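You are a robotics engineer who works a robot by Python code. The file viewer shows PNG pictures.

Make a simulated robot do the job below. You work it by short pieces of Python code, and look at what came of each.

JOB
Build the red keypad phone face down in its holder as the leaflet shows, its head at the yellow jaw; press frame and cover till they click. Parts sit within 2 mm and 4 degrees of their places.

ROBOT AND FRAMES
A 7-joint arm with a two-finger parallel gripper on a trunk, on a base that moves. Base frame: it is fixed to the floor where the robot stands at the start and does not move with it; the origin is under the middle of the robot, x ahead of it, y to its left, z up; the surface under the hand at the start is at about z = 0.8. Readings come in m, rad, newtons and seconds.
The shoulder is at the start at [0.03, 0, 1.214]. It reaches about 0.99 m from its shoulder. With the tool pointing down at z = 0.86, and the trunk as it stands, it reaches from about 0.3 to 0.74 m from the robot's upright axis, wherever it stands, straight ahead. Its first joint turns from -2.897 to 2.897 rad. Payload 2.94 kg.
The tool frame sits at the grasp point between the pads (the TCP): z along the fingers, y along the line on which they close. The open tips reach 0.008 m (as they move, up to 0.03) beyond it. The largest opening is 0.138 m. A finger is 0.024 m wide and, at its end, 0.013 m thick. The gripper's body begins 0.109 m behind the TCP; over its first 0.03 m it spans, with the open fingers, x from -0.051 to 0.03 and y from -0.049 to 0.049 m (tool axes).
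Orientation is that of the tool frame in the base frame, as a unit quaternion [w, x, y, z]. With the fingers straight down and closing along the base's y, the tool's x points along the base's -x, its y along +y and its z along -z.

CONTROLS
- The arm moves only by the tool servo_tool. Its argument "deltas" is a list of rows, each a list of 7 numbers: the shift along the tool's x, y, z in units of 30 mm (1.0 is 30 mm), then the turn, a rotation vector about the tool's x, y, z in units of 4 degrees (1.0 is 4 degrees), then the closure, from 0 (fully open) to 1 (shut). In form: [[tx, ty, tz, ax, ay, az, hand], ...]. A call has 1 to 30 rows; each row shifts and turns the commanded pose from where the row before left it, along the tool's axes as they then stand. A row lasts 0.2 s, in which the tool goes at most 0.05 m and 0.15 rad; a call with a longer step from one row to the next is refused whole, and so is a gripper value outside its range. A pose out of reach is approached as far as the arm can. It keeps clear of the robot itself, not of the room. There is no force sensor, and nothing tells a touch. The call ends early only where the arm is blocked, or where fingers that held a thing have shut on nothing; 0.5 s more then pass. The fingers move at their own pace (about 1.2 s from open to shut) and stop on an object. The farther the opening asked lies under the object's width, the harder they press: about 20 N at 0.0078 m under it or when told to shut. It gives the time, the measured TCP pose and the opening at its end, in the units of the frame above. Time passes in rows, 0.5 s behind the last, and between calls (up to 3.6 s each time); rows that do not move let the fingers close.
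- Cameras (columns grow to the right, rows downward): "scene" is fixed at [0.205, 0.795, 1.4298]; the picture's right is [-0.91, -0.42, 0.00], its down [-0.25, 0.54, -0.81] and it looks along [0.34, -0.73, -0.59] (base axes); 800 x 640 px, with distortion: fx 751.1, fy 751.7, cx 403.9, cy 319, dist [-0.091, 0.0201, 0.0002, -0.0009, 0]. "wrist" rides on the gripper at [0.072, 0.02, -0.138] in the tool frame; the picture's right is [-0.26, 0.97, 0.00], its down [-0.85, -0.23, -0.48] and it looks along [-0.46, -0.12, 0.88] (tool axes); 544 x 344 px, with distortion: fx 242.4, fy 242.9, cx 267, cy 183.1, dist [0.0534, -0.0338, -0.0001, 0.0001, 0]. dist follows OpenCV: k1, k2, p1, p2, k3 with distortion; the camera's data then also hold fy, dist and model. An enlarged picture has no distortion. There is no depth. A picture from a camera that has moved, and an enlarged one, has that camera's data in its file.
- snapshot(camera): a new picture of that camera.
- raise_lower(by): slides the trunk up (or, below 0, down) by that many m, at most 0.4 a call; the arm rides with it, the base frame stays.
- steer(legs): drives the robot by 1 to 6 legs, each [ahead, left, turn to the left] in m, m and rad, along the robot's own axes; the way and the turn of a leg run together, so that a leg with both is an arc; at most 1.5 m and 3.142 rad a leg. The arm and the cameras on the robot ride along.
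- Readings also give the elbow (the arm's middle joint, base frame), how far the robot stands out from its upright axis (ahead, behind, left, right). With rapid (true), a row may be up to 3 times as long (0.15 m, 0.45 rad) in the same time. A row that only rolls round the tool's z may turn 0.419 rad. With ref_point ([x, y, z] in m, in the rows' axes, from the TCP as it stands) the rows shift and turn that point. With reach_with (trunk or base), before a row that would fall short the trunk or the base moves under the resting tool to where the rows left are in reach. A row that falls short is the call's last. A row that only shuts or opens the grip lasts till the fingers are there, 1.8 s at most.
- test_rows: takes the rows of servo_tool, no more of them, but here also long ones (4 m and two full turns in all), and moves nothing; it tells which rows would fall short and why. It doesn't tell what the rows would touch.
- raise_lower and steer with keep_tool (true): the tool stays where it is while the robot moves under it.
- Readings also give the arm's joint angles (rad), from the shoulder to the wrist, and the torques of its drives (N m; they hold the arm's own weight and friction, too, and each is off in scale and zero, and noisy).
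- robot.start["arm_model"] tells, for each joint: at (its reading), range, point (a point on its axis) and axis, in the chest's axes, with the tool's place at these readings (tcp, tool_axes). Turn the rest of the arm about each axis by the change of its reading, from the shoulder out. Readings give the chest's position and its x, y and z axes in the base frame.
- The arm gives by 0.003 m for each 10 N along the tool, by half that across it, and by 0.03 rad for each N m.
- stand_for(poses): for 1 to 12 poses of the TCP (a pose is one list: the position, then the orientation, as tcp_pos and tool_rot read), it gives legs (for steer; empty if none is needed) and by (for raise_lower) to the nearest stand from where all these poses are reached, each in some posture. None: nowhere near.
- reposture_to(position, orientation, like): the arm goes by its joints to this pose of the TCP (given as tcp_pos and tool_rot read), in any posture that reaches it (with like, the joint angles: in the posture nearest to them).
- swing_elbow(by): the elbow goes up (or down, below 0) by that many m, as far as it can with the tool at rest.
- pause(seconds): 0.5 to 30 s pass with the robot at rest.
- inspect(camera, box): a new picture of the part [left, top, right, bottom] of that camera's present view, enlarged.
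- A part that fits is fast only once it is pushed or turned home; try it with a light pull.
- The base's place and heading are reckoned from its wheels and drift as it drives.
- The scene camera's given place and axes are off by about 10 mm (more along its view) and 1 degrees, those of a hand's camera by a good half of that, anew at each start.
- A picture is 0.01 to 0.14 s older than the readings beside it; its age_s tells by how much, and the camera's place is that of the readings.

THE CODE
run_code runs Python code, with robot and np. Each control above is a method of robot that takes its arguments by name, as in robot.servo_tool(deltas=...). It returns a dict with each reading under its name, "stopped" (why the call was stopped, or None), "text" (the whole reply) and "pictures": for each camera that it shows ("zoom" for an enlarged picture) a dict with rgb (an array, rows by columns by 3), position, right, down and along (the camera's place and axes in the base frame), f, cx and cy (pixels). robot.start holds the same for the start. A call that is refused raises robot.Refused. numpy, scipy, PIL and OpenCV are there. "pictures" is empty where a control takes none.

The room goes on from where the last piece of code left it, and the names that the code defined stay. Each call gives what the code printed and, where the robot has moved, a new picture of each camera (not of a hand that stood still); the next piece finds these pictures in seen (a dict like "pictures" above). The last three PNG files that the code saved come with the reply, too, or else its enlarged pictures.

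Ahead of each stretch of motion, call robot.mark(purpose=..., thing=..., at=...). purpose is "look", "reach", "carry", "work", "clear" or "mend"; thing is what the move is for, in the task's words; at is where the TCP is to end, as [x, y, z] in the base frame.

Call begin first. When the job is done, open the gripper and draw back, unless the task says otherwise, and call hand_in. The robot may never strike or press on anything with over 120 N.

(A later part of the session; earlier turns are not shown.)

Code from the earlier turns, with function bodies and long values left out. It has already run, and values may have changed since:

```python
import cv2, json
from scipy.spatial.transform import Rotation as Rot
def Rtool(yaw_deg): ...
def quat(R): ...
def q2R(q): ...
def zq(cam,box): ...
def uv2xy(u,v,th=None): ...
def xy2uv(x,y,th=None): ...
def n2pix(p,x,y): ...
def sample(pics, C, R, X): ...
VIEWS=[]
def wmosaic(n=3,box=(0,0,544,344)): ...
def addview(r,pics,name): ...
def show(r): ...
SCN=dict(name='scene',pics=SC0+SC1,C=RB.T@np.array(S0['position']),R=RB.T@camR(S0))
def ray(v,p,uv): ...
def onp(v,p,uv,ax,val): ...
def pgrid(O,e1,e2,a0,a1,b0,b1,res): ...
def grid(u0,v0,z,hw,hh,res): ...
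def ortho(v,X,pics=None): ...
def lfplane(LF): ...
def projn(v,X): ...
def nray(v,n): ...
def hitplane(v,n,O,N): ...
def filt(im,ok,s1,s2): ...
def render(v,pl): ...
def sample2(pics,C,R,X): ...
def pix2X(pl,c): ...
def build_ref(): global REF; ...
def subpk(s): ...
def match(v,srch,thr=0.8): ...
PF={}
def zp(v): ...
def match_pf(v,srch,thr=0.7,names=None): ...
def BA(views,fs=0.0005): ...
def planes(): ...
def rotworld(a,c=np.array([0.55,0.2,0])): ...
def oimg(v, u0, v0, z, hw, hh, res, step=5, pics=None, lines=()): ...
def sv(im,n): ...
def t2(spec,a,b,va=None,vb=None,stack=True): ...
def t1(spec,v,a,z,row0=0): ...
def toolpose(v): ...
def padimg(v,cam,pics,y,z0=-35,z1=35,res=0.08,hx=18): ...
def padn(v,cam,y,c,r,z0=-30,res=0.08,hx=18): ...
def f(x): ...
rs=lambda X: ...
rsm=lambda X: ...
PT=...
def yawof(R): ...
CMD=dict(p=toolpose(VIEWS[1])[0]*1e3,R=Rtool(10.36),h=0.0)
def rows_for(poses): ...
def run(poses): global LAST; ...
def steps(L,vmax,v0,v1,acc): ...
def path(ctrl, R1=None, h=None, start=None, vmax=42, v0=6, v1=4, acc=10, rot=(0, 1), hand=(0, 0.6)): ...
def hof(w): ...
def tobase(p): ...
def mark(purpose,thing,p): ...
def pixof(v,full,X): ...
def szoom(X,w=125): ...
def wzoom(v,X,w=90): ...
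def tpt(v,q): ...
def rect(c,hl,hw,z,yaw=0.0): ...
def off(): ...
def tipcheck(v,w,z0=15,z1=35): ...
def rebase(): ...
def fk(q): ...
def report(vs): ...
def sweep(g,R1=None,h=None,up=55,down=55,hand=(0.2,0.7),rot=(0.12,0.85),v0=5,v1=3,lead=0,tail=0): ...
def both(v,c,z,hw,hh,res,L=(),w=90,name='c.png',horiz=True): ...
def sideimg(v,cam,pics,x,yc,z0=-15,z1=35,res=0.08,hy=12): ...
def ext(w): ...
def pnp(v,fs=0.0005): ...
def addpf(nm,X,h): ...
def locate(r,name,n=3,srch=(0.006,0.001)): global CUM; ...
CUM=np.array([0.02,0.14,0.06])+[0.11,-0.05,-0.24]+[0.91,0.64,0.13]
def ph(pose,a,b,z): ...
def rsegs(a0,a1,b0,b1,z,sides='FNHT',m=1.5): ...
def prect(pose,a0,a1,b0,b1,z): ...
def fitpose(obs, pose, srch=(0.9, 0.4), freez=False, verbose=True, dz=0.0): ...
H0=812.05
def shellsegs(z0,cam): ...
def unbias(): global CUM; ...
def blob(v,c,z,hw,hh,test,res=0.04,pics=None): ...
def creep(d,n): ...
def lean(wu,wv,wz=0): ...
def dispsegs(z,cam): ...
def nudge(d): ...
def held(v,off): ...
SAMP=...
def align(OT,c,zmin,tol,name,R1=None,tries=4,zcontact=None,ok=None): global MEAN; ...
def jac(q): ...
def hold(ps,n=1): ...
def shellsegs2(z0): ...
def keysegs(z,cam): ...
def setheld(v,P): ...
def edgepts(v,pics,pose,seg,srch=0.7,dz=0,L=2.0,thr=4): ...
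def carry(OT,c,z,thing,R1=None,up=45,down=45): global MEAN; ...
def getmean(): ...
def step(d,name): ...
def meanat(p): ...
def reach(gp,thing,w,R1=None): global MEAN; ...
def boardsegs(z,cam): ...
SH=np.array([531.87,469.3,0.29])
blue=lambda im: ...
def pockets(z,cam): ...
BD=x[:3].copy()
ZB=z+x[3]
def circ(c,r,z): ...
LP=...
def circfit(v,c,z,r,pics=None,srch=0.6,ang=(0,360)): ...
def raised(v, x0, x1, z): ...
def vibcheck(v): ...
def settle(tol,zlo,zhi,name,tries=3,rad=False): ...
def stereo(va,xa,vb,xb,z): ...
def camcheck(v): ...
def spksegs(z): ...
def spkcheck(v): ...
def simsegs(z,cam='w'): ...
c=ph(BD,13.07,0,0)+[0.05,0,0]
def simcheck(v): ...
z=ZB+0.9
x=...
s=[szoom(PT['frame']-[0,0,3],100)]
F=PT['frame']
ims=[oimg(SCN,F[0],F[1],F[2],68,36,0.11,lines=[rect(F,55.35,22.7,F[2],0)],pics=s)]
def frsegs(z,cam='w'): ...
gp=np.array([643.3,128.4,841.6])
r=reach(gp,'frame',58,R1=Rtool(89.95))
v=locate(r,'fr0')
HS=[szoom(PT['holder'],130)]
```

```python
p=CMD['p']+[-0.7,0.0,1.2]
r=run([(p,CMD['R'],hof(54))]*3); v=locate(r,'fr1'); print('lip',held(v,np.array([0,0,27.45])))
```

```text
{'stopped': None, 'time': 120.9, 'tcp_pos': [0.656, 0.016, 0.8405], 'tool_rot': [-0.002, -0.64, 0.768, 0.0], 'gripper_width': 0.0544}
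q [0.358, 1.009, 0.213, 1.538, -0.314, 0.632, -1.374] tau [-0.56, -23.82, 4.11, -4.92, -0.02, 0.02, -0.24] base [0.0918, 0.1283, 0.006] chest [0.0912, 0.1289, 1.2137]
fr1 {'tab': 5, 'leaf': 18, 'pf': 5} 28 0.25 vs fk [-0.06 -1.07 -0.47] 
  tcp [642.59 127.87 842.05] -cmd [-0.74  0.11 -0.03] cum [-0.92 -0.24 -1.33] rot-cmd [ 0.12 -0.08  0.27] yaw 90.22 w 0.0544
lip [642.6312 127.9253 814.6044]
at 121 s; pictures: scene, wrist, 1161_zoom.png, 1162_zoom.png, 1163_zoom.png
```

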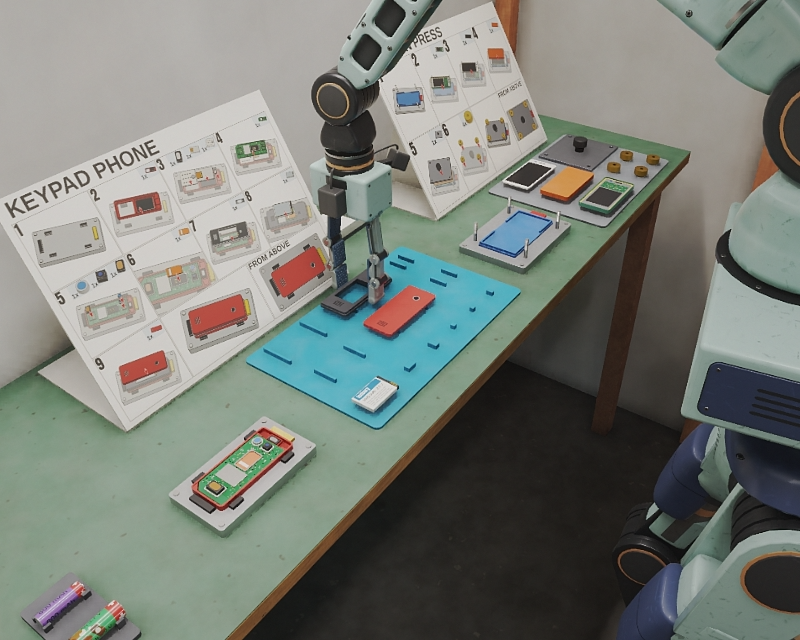

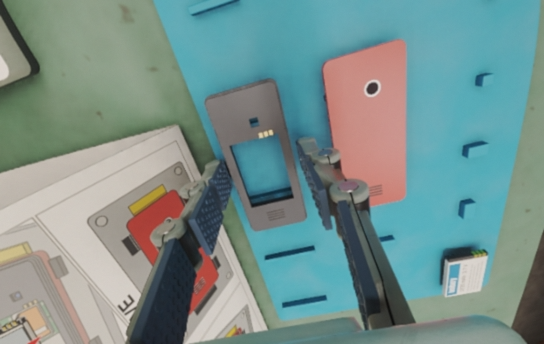

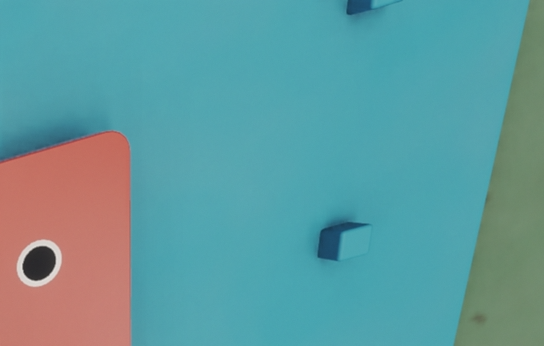

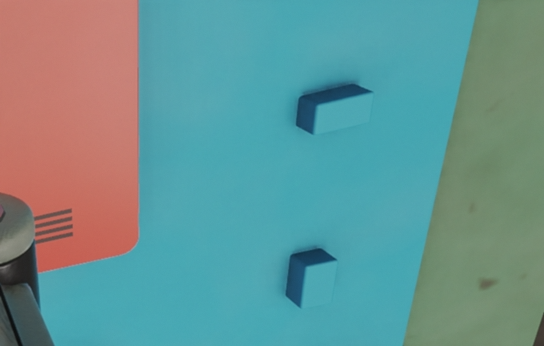

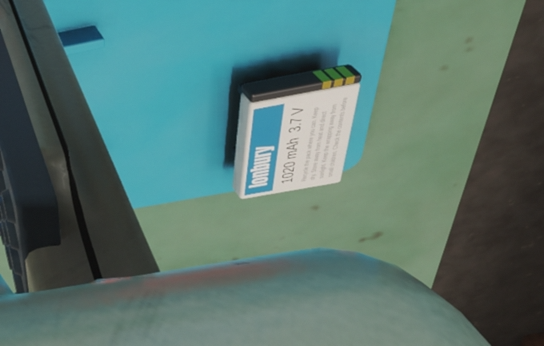

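```python
for k in ('fgrille','fhole'): PF.pop(k,None)
def frsegs(z,cam='w'):
    return rsegs(-31.0,22.92,-17.44,17.44,z,'FNHT',2)+rsegs(-55.3,55.3,-22.78,22.78,z,'FNHT' if cam=='s' else 'T',6)+rsegs(31.03,36.95,-6.9,-1.02,z,'FNHT',0.8)
r=run([(CMD['p'],CMD['R'],hof(40.5))]*2); v=locate(r,'fr2')
both(v,PT['frame'],818.32,66,36,0.11,[rect(PT['frame'],55.35,22.7,818.32,0)],w=200,horiz=False)
x1=fitpose([(v,v['pics'],frsegs(818.32)),(SCN,v['s'],frsegs(818.32,'s'))],np.r_[642.7,128.61,0.1],srch=(0.8,0.3),freez=2)
a=v['s'][0]['rgb']; sv(cv2.resize((255*(a/255)**0.7).astype(np.uint8),None,fx=1.5,fy=1.5,interpolation=cv2.INTER_CUBIC),'a.png')
```

```text
{'stopped': None, 'time': 122.0, 'tcp_pos': [0.6561, 0.016, 0.8405], 'tool_rot': [-0.002, -0.64, 0.768, 0.0], 'gripper_width': 0.0488}
q [0.358, 1.009, 0.213, 1.538, -0.314, 0.632, -1.374] tau [-0.41, -24.59, 3.99, -5.0, -0.06, 0.06, -0.19] base [0.0918, 0.1283, 0.006] chest [0.0912, 0.1289, 1.2137]
fr2 {'tab': 5, 'leaf': 17, 'pf': 4} 26 0.267 vs fk [0.04 0.1  0.03] 
  tcp [642.63 127.97 842.09] -cmd [0.04 0.1  0.03] cum [-0.88 -0.14 -1.3 ] rot-cmd [ 0.13 -0.1   0.28] yaw 90.23 w 0.0488
fit [642.57 128.57   0.08   0.11   0.11   0.09] wF:0.01(24) wN:-0.03(24) wH:0.05(15) wT:0.02(15) wT:-0.02(16) wF:-0.01(2) wN:0.00(2) wH:0.01(2) wT:0.01(2) sF:0.01(24) sN:0.01(14) sH:-0.02(8) sT:0.02(15) sF:0.00(45) sN:-0.02(33) sH:-0.04(6) sT:-0.02(16) sF:0.13(2) sH:0.18(1)
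at 122 s; pictures: scene, wrist, c.png, a.png
```

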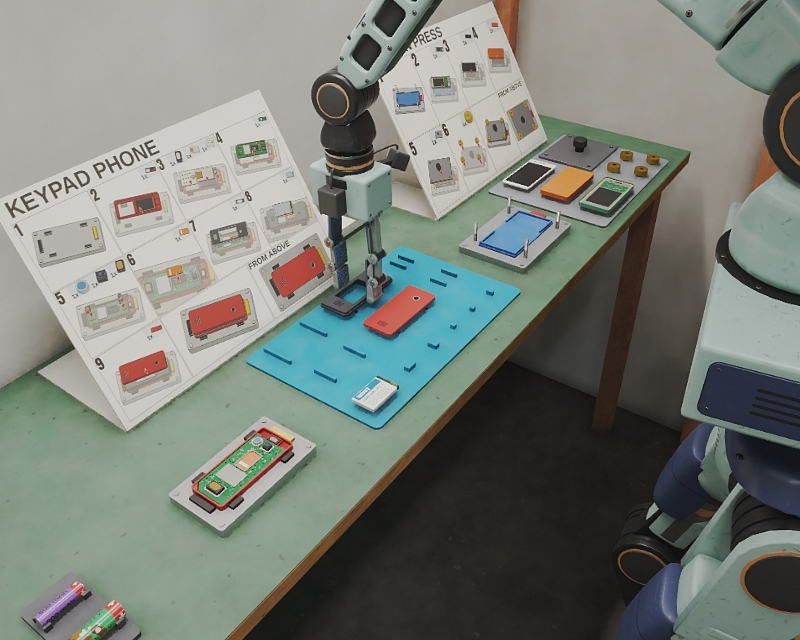

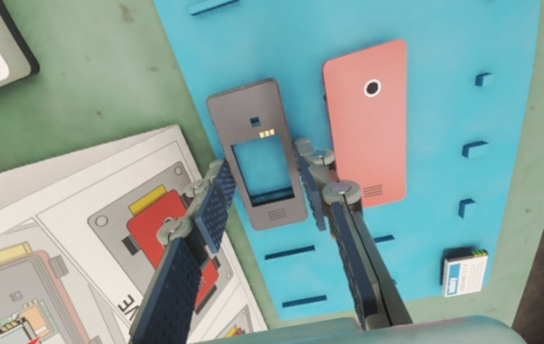

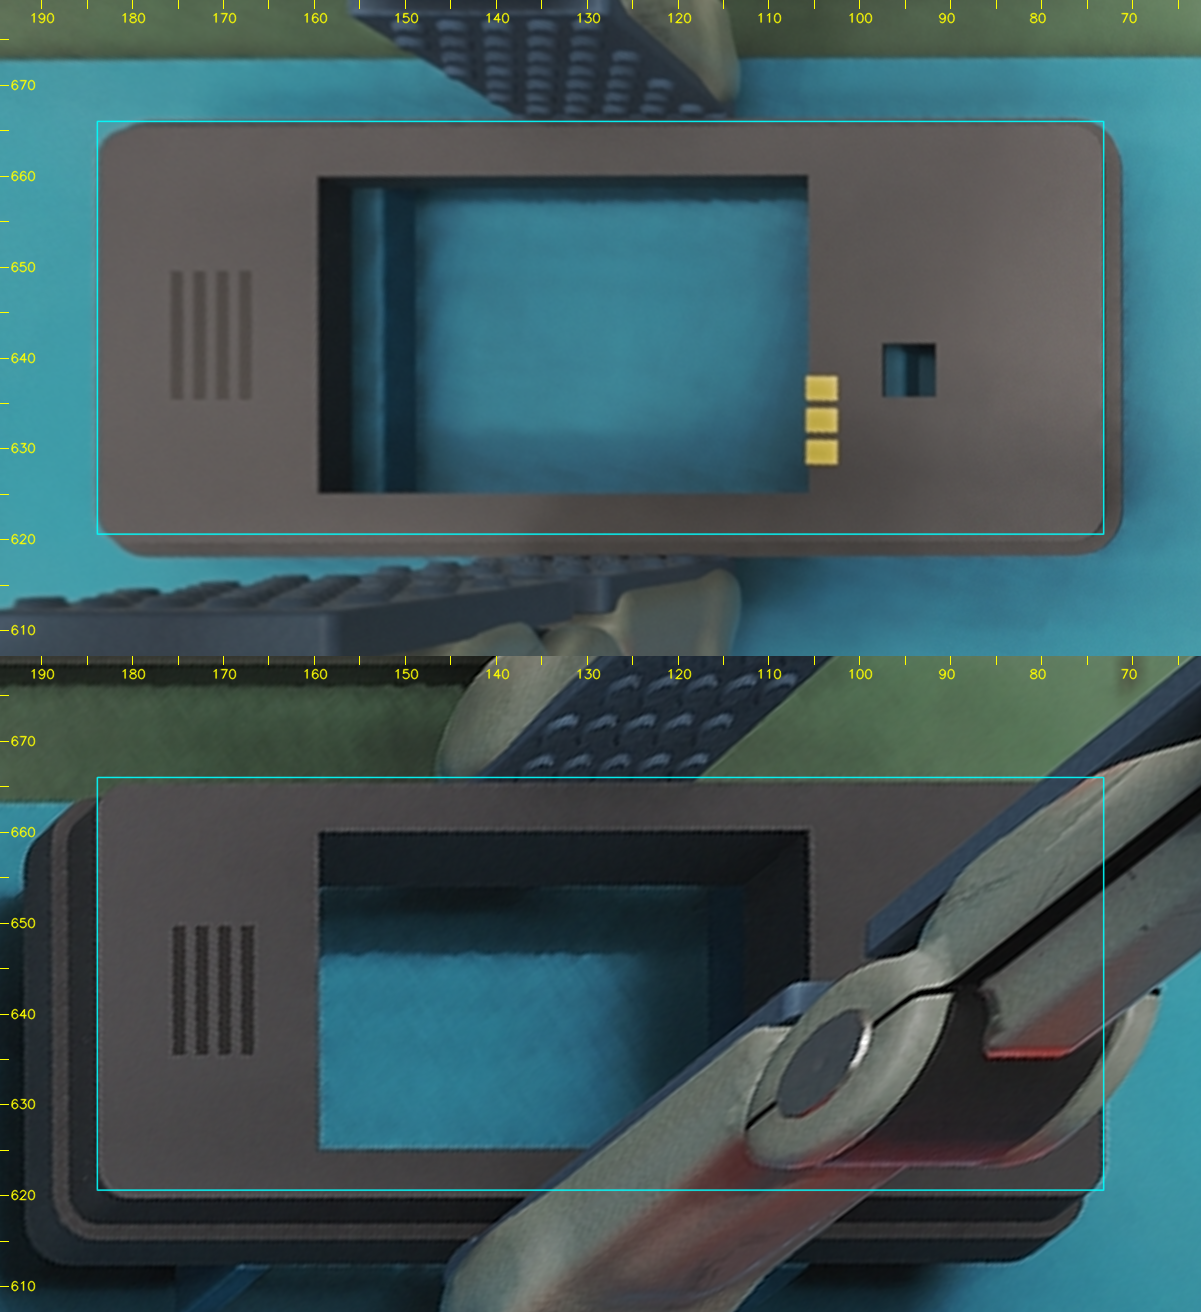

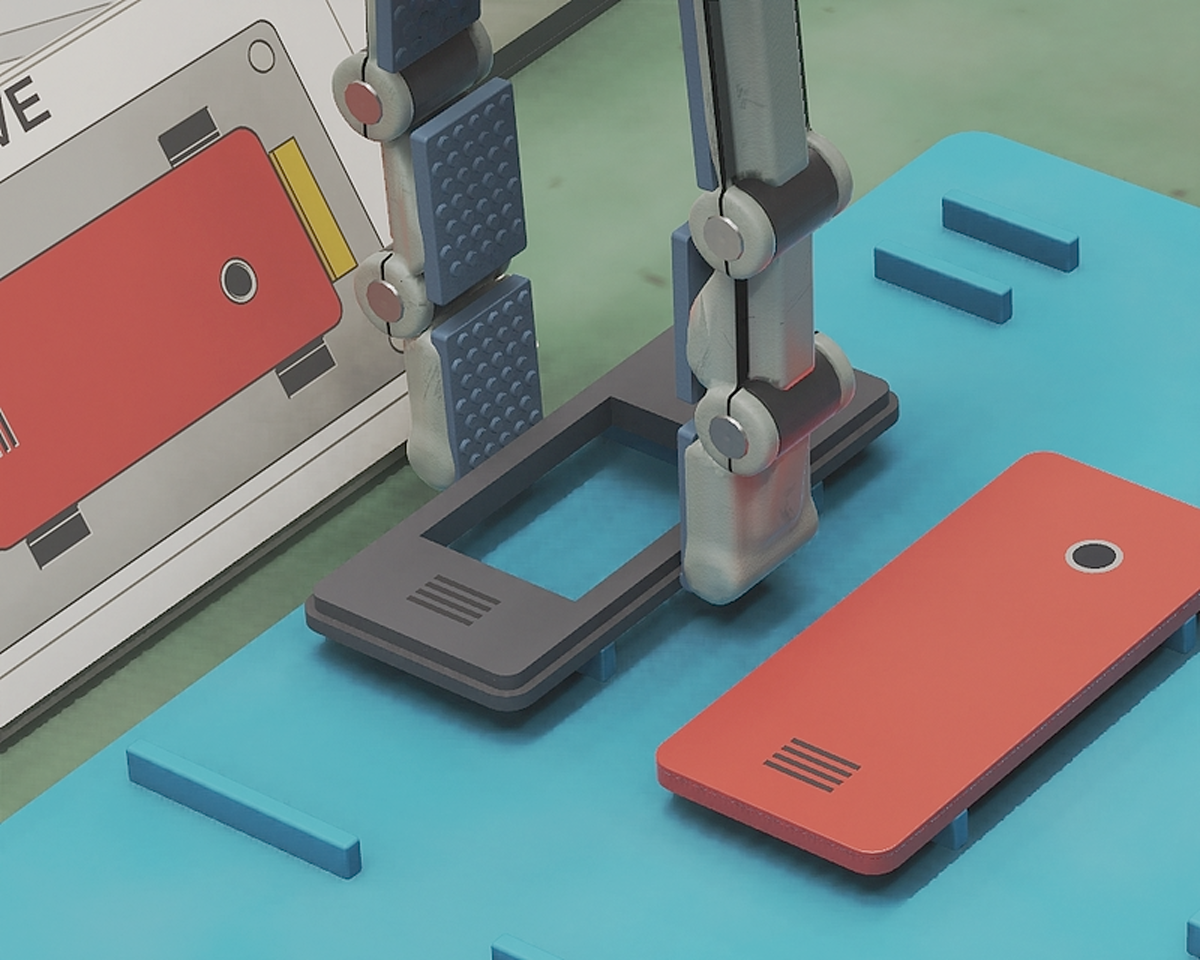

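```python
OL=setheld(v,np.r_[642.57,128.57,818.43]); OT=OL+[0,0,6.5]; print(OL)
c=np.r_[SH[:2],0]
R1=Rot.from_rotvec([-0.25,0.15,0],degrees=True).as_matrix()@Rtool(90.3)
r=carry(OT,c,851.8,'frame',R1=R1); v=locate(r,'fr3'); SAMP.append(CUM.copy())
def frcheck(v,dz=0):
    P=held(v,OL); z=P[2]
    both(v,c,z,66,34,0.11,[prect(SH,-55.3,55.3,-22.78,22.78,z),prect(SH,-31,22.92,-17.44,17.44,z)],w=200,horiz=False)
    x=fitpose([(v,v['pics'],frsegs(z)),(SCN,v['s'],frsegs(z,'s'))],np.r_[P[:2],0.3],srch=(0.7,0.3),freez=2,dz=dz)
    print('held',(held(v,OT)[:2]-c[:2]).round(2),'slip',(x[:2]-P[:2]).round(2),'top',(z+x[3]).round(2)); return x
x=frcheck(v)
a=v['s'][0]['rgb']; sv(cv2.resize((255*(a/255)**0.7).astype(np.uint8),None,fx=1.5,fy=1.5,interpolation=cv2.INTER_CUBIC),'a.png')
```

```text
[-0.5504  0.1023 23.6599]
{'stopped': None, 'time': 125.7, 'tcp_pos': [0.6096, 0.3711, 0.8514], 'tool_rot': [-0.002, -0.64, 0.768, 0.0], 'gripper_width': 0.0488}
q [-0.318, 0.981, 0.195, 1.557, -0.278, 0.637, -0.733] tau [-0.28, -25.14, 3.98, -4.75, -0.05, 0.0, -0.21] base [0.0918, 0.1283, 0.006] chest [0.0912, 0.1289, 1.2137]
fr3 {'tab': 17, 'leaf': 2, 'pf': 0} 18 0.188 vs fk [0.4  1.1  0.27] 
  tcp [531.95 468.   852.09] -cmd [ 0.02 -0.67  0.29] cum [-0.41 -0.68 -0.52] rot-cmd [ 0.39 -0.23 -0.06] yaw 90.24 w 0.0488
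fit [531.87 468.63   0.13  -0.03   0.03   0.14] wF:0.03(24) wN:-0.03(20) wH:-0.10(15) wT:0.04(15) wT:-0.10(16) wF:-0.01(2) wN:-0.01(2) wH:0.09(2) wT:0.09(2) sF:0.02(24) sN:-0.00(13) sH:0.03(2) sT:0.02(15) sF:-0.02(39) sN:-0.01(32) sH:0.00(13) sT:-0.03(16) sN:-0.24(1) sH:-0.01(1)
held [ 0.02 -0.68] slip [-0.01  0.03] top 828.4
at 126 s; pictures: scene, wrist, c.png, a.png
```

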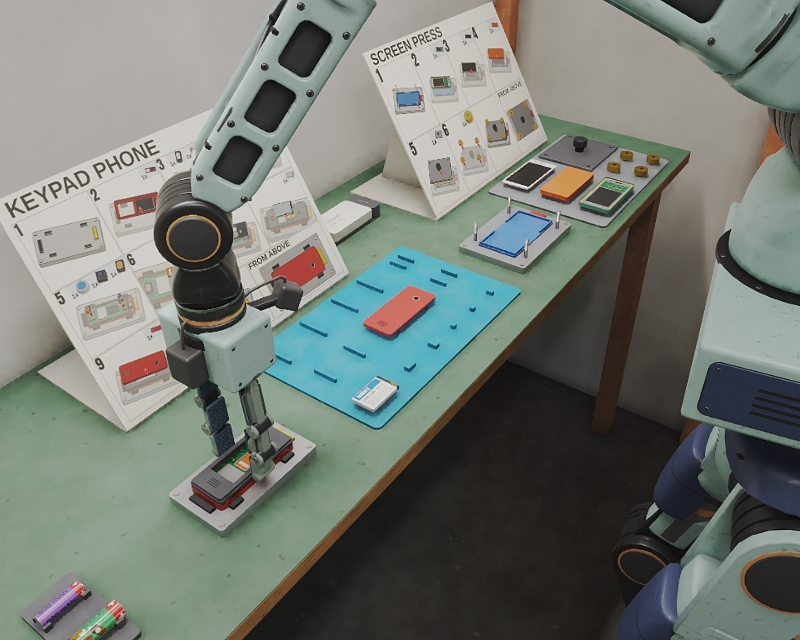

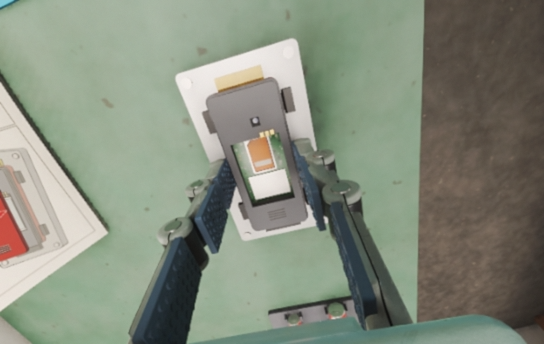

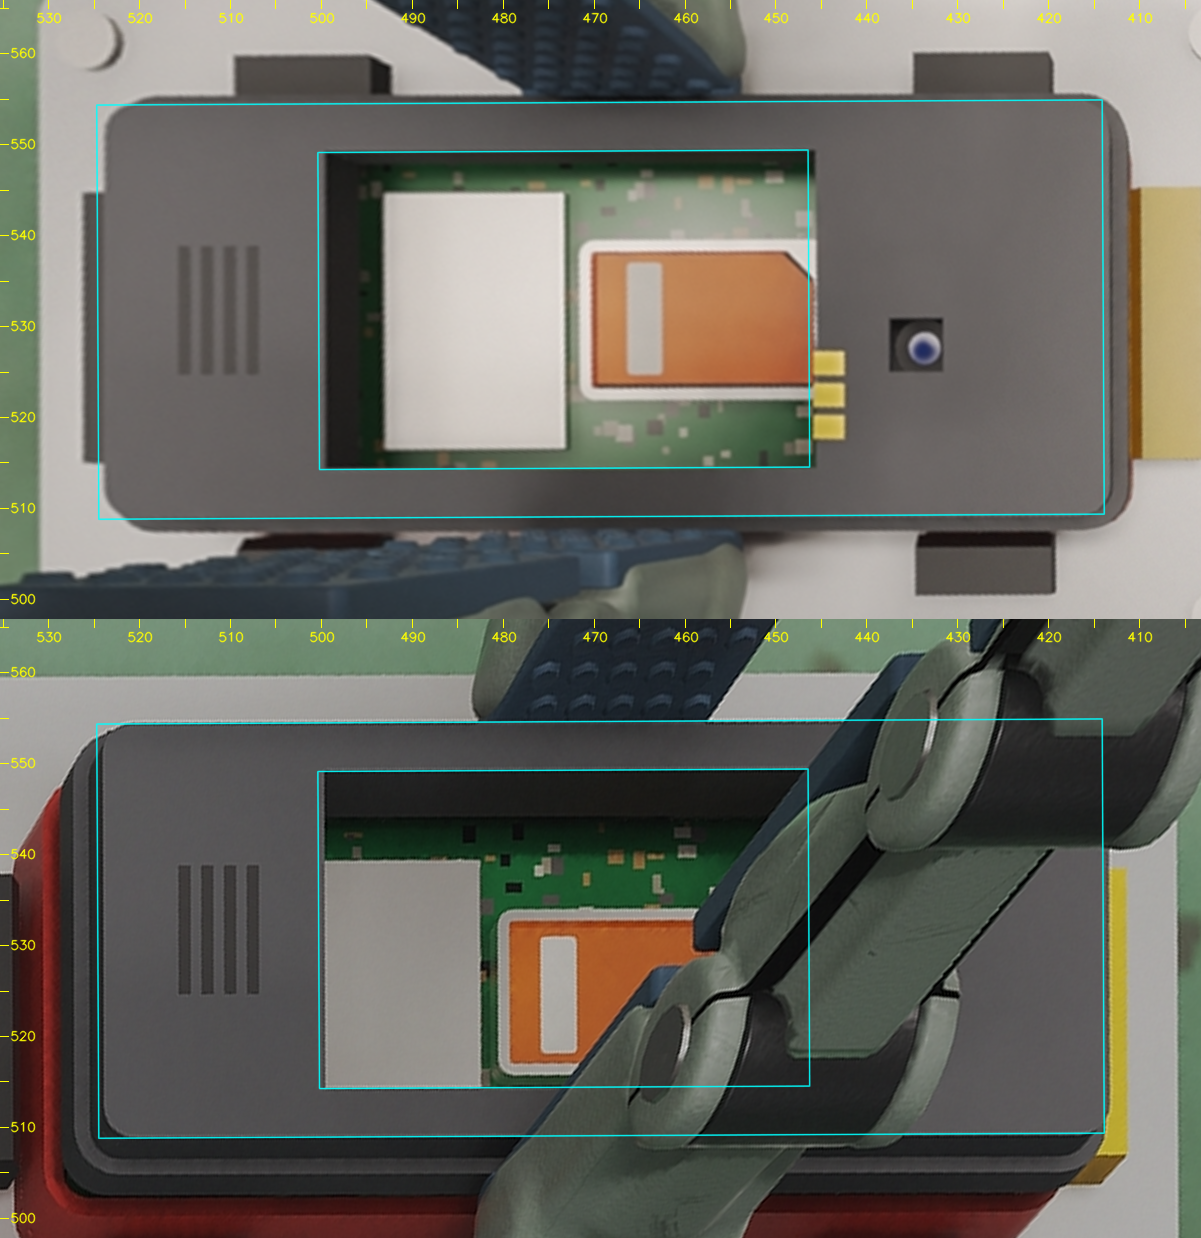

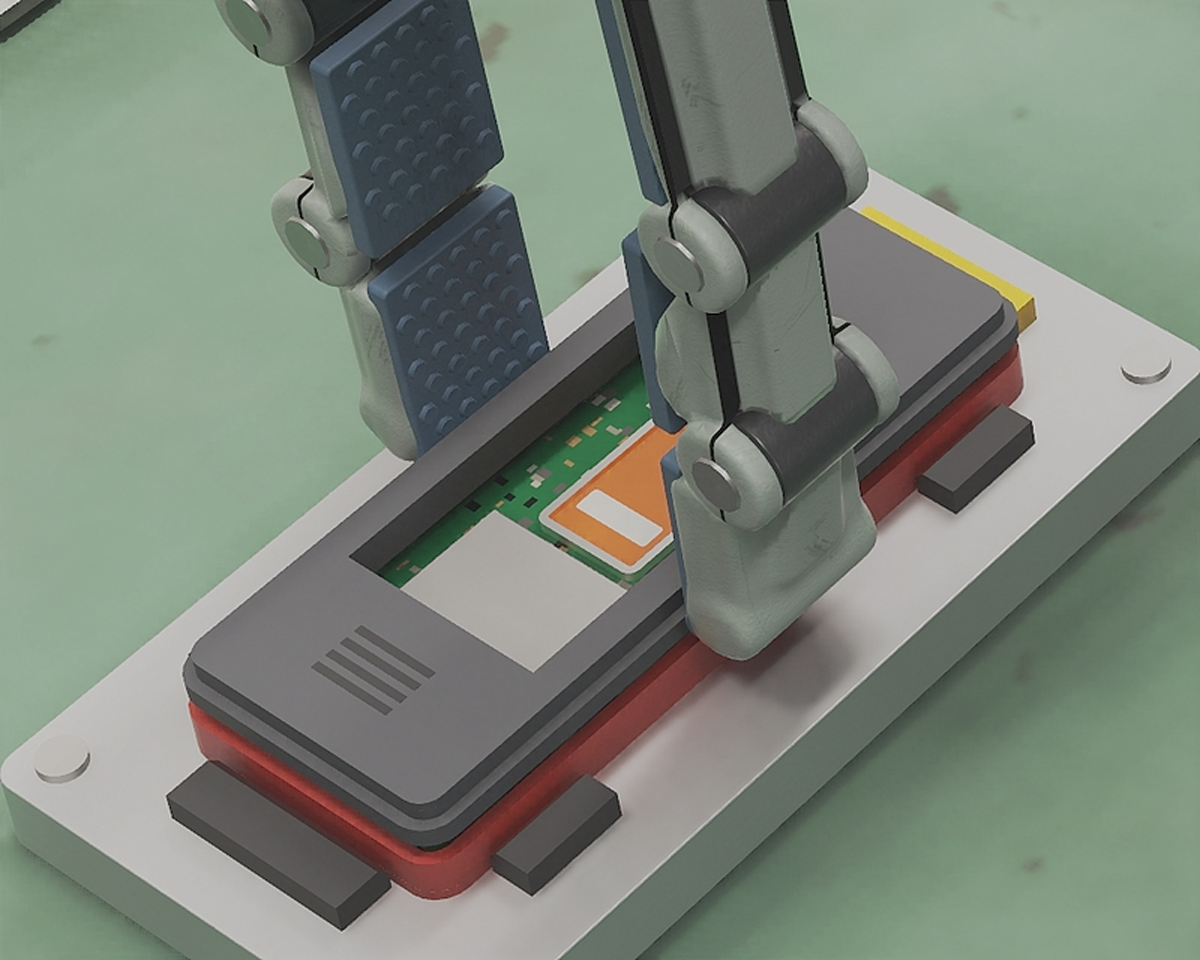

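```python
fitpose([(SCN,HS,rsegs(-54.98,54.98,-22.47,22.47,H0+7,'FHNT',4))],SH,srch=(0.5,0.3))
R2=Rot.from_rotvec([0,0,0.15],degrees=True).as_matrix()@CMD['R']
r=run([(CMD['p']+[0,0.45,-1.4],R2,CMD['h'])]*4); v=locate(r,'fr4'); SAMP.append(CUM.copy()); x=frcheck(v)
```

```text
fit [531.93 469.27   0.29   0.     0.     0.  ] sF:-0.03(50) sH:-0.01(18) sN:0.04(49) sT:0.01(18)
{'stopped': None, 'time': 126.6, 'tcp_pos': [0.6092, 0.371, 0.8506], 'tool_rot': [-0.002, -0.64, 0.768, 0.0], 'gripper_width': 0.0488}
q [-0.319, 0.986, 0.195, 1.55, -0.278, 0.639, -0.733] tau [-0.39, -24.66, 3.87, -4.79, -0.04, 0.04, -0.21] base [0.0918, 0.1283, 0.006] chest [0.0912, 0.1289, 1.2137]
fr4 {'tab': 16, 'leaf': 2, 'pf': 0} 18 0.16 vs fk [-0.65  0.3   0.15] 
  tcp [532.23 469.4  851.11] -cmd [0.28 0.95 0.43] cum [-0.13  0.28 -0.09] rot-cmd [ 0.38 -0.24 -0.23] yaw 90.22 w 0.0488
fit [532.15 470.01   0.13  -0.03   0.03   0.15] wF:0.03(24) wN:-0.03(19) wH:0.12(14) wT:0.02(15) wT:-0.10(16) wF:-0.01(2) wN:-0.02(2) wH:0.08(2) wT:0.03(2) sF:0.01(24) sN:-0.00(14) sH:0.08(4) sT:0.01(14) sF:-0.02(39) sN:-0.01(32) sH:0.01(12) sT:-0.03(16) sN:-0.23(1) sH:0.18(1)
held [0.3  0.72] slip [-0.01  0.  ] top 827.43
at 127 s; pictures: scene, wrist, c.png
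```

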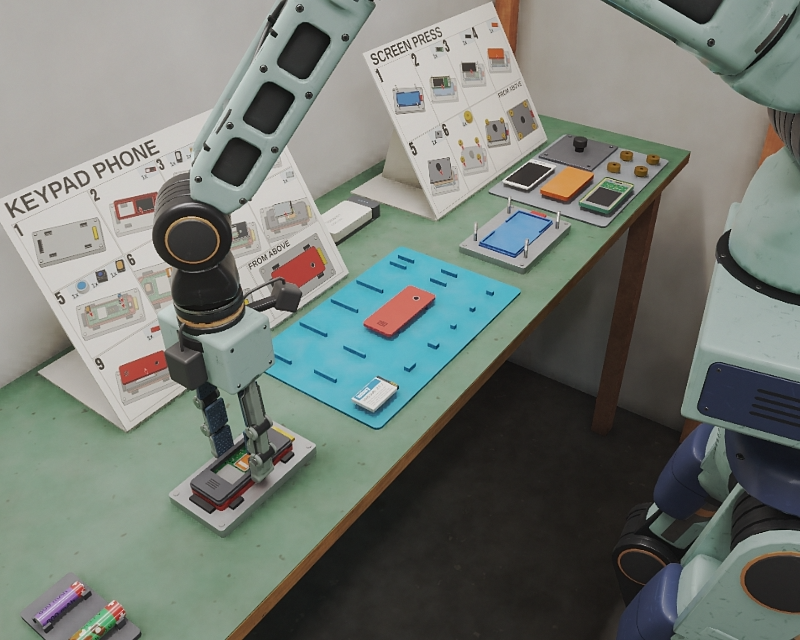

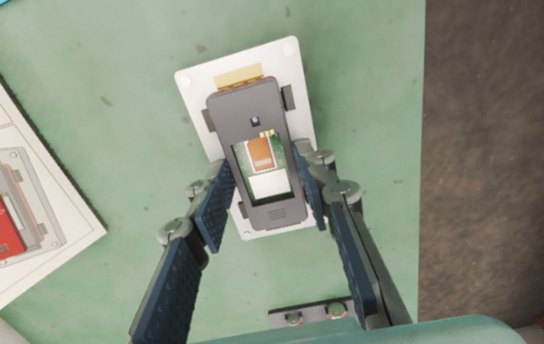

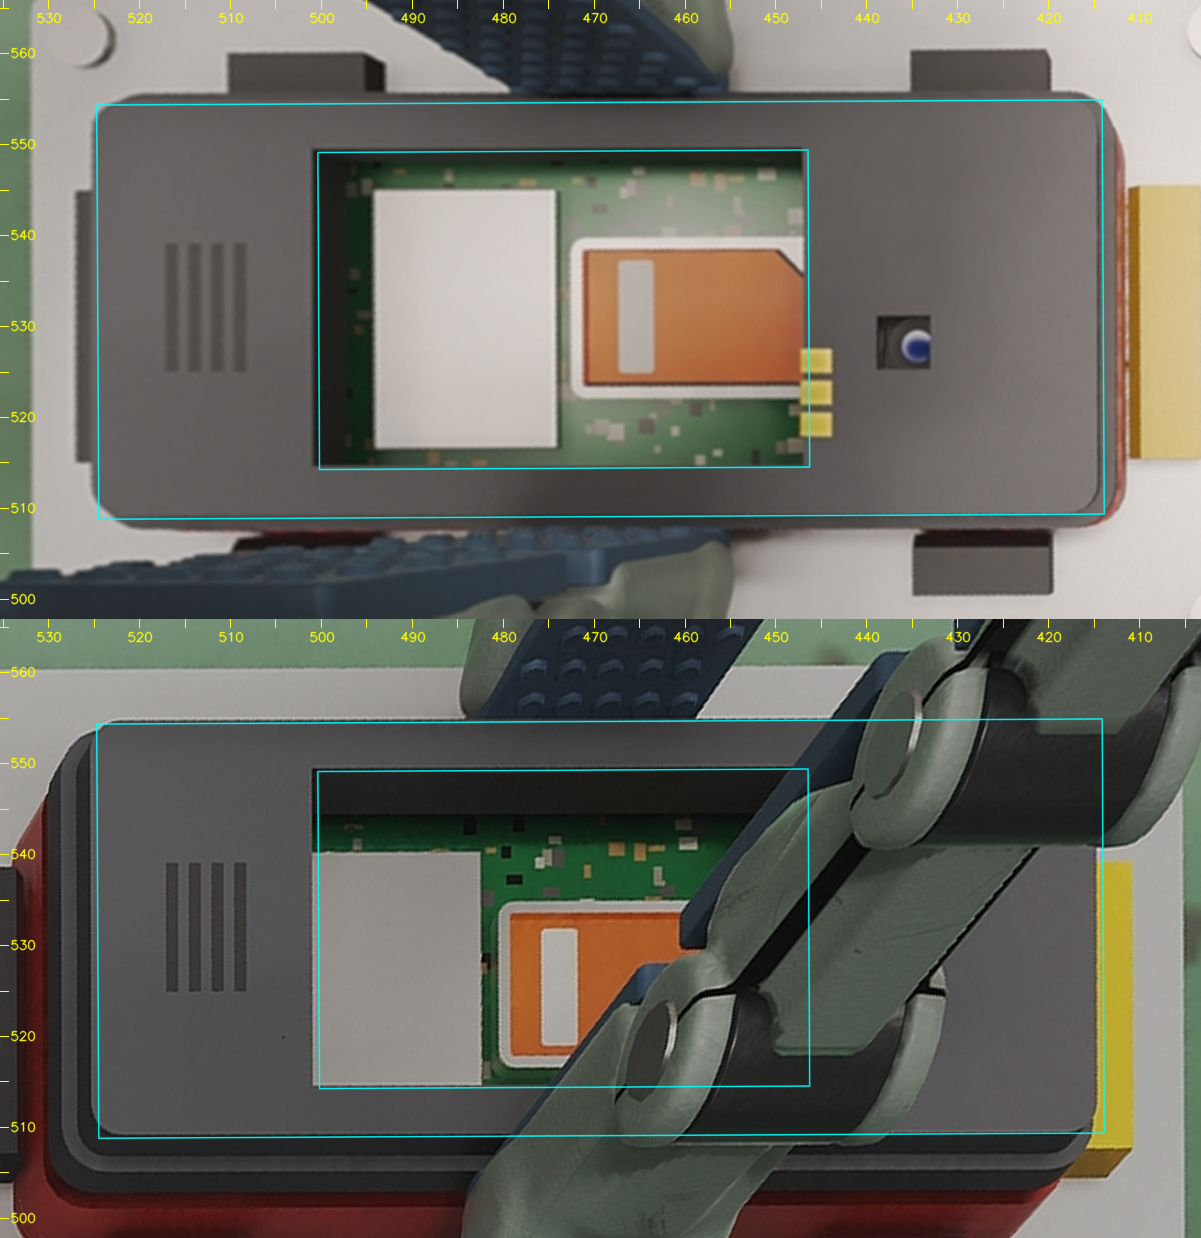

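```python
SH=np.array([531.9,469.28,0.29]); c=np.r_[SH[:2],0]
R2=Rot.from_rotvec([0,0,0.1],degrees=True).as_matrix()@CMD['R']
r=run([(CMD['p']+[-0.1,-0.35,-1.0],R2,CMD['h'])]*4); v=locate(r,'fr5'); SAMP.append(CUM.copy()); x=frcheck(v)
```

```text
{'stopped': None, 'time': 127.5, 'tcp_pos': [0.6098, 0.3713, 0.8491], 'tool_rot': [-0.002, -0.644, 0.765, 0.001], 'gripper_width': 0.0488}
q [-0.319, 0.986, 0.197, 1.552, -0.281, 0.635, -0.738] tau [-0.68, -23.66, 3.87, -4.56, -0.05, -0.11, -0.22] base [0.0918, 0.1283, 0.006] chest [0.0911, 0.1288, 1.2137]
fr5 {'tab': 16, 'leaf': 1, 'pf': 0} 17 0.152 vs fk [ 0.08 -1.4  -0.52] 
  tcp [531.82 468.94 850.26] -cmd [-0.3  -0.11  0.14] cum [-0.43  0.17  0.05] rot-cmd [ 0.4  -0.26  0.18] yaw 90.73 w 0.0488
fit [531.76 469.61   0.62  -0.05   0.03   0.22] wF:0.02(24) wN:-0.03(21) wH:-0.12(15) wT:0.05(15) wT:-0.09(16) wF:0.02(2) wN:-0.03(2) wH:-0.07(2) wT:0.10(2) sF:0.01(24) sN:-0.01(14) sH:0.10(2) sT:0.02(15) sF:-0.00(38) sN:-0.01(30) sH:0.01(12) sT:-0.02(16) sH:0.17(1)
held [-0.13  0.29] slip [0.   0.05] top 826.55
at 128 s; pictures: scene, wrist, c.png
```

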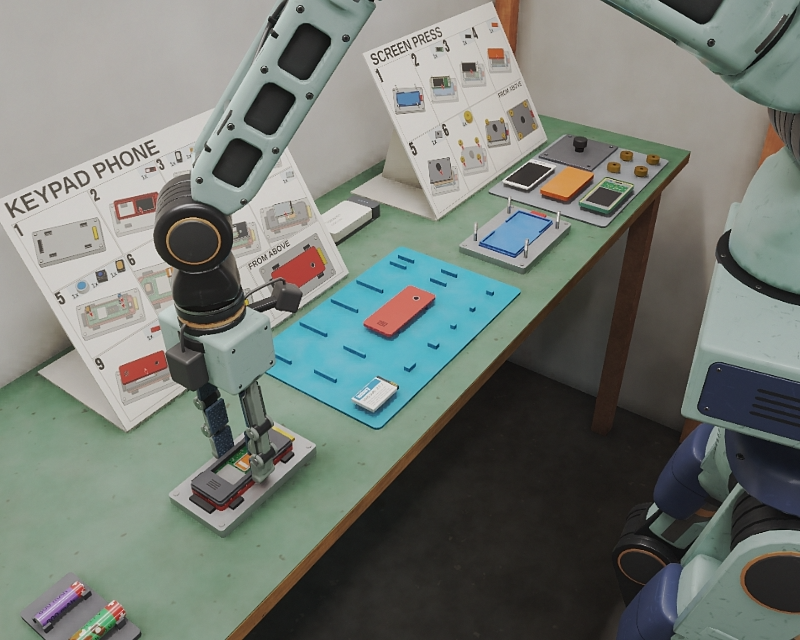

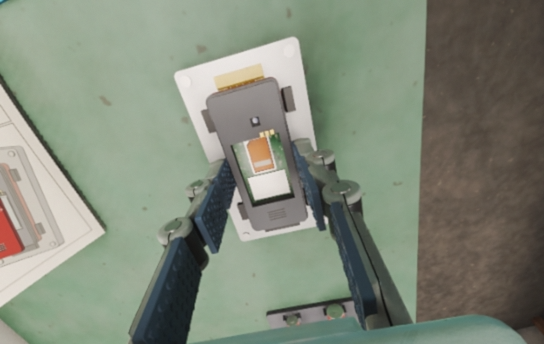

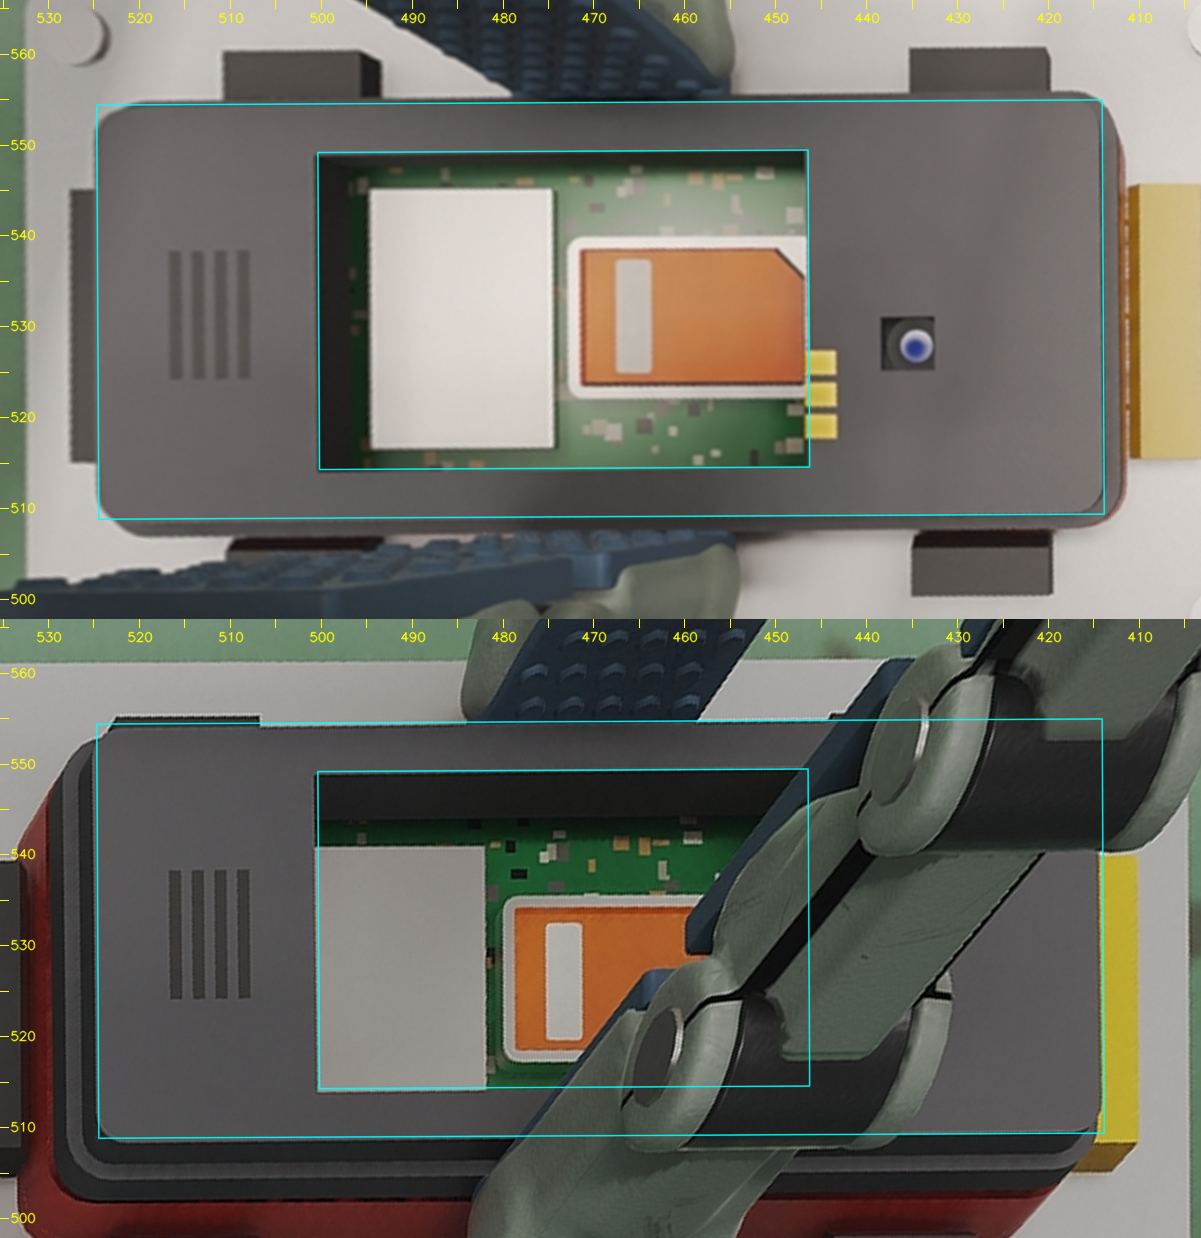

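```python
R2=Rot.from_rotvec([0,0,-0.25],degrees=True).as_matrix()@CMD['R']; p=CMD['p'].copy(); h=CMD['h']
r=run([(p+[0,-0.05,0],R2,h),(p+[0,-0.1,-0.8],R2,h)]+[(p+[0,-0.1,-1.8],R2,h)]*3); v=locate(r,'fr6'); x=frcheck(v)
a=v['s'][0]['rgb']; sv(cv2.resize((255*(a/255)**0.7).astype(np.uint8),None,fx=1.5,fy=1.5,interpolation=cv2.INTER_CUBIC),'a.png')
```

```text
{'stopped': None, 'time': 128.6, 'tcp_pos': [0.609, 0.3711, 0.8486], 'tool_rot': [-0.002, -0.64, 0.768, 0.0], 'gripper_width': 0.0488}
q [-0.321, 0.99, 0.194, 1.552, -0.279, 0.632, -0.731] tau [-0.55, -22.22, 3.99, -4.37, -0.04, 0.0, -0.21] base [0.0918, 0.1283, 0.006] chest [0.091, 0.1287, 1.2137]
fr6 {'tab': 16, 'leaf': 1, 'pf': 0} 17 0.181 vs fk [0.7  0.64 1.22] 
  tcp [531.88 469.04 849.12] -cmd [0.05 0.2  0.66] cum [-0.37  0.37  0.71] rot-cmd [ 0.43 -0.31 -0.07] yaw 90.23 w 0.0488
fit [531.84 469.68   0.15  -0.06  -0.05   0.32] wF:0.03(24) wN:-0.03(20) wH:0.13(14) wT:0.02(15) wT:-0.12(16) wF:0.03(2) wN:-0.05(2) wH:0.07(2) wT:0.04(2) sF:0.01(24) sN:-0.01(13) sH:0.02(3) sT:0.01(15) sF:-0.01(39) sN:-0.01(30) sH:0.03(12) sT:-0.04(16) sN:0.23(1)
held [-0.04  0.41] slip [0.   0.01] top 825.4
at 129 s; pictures: scene, wrist, c.png, a.png
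```

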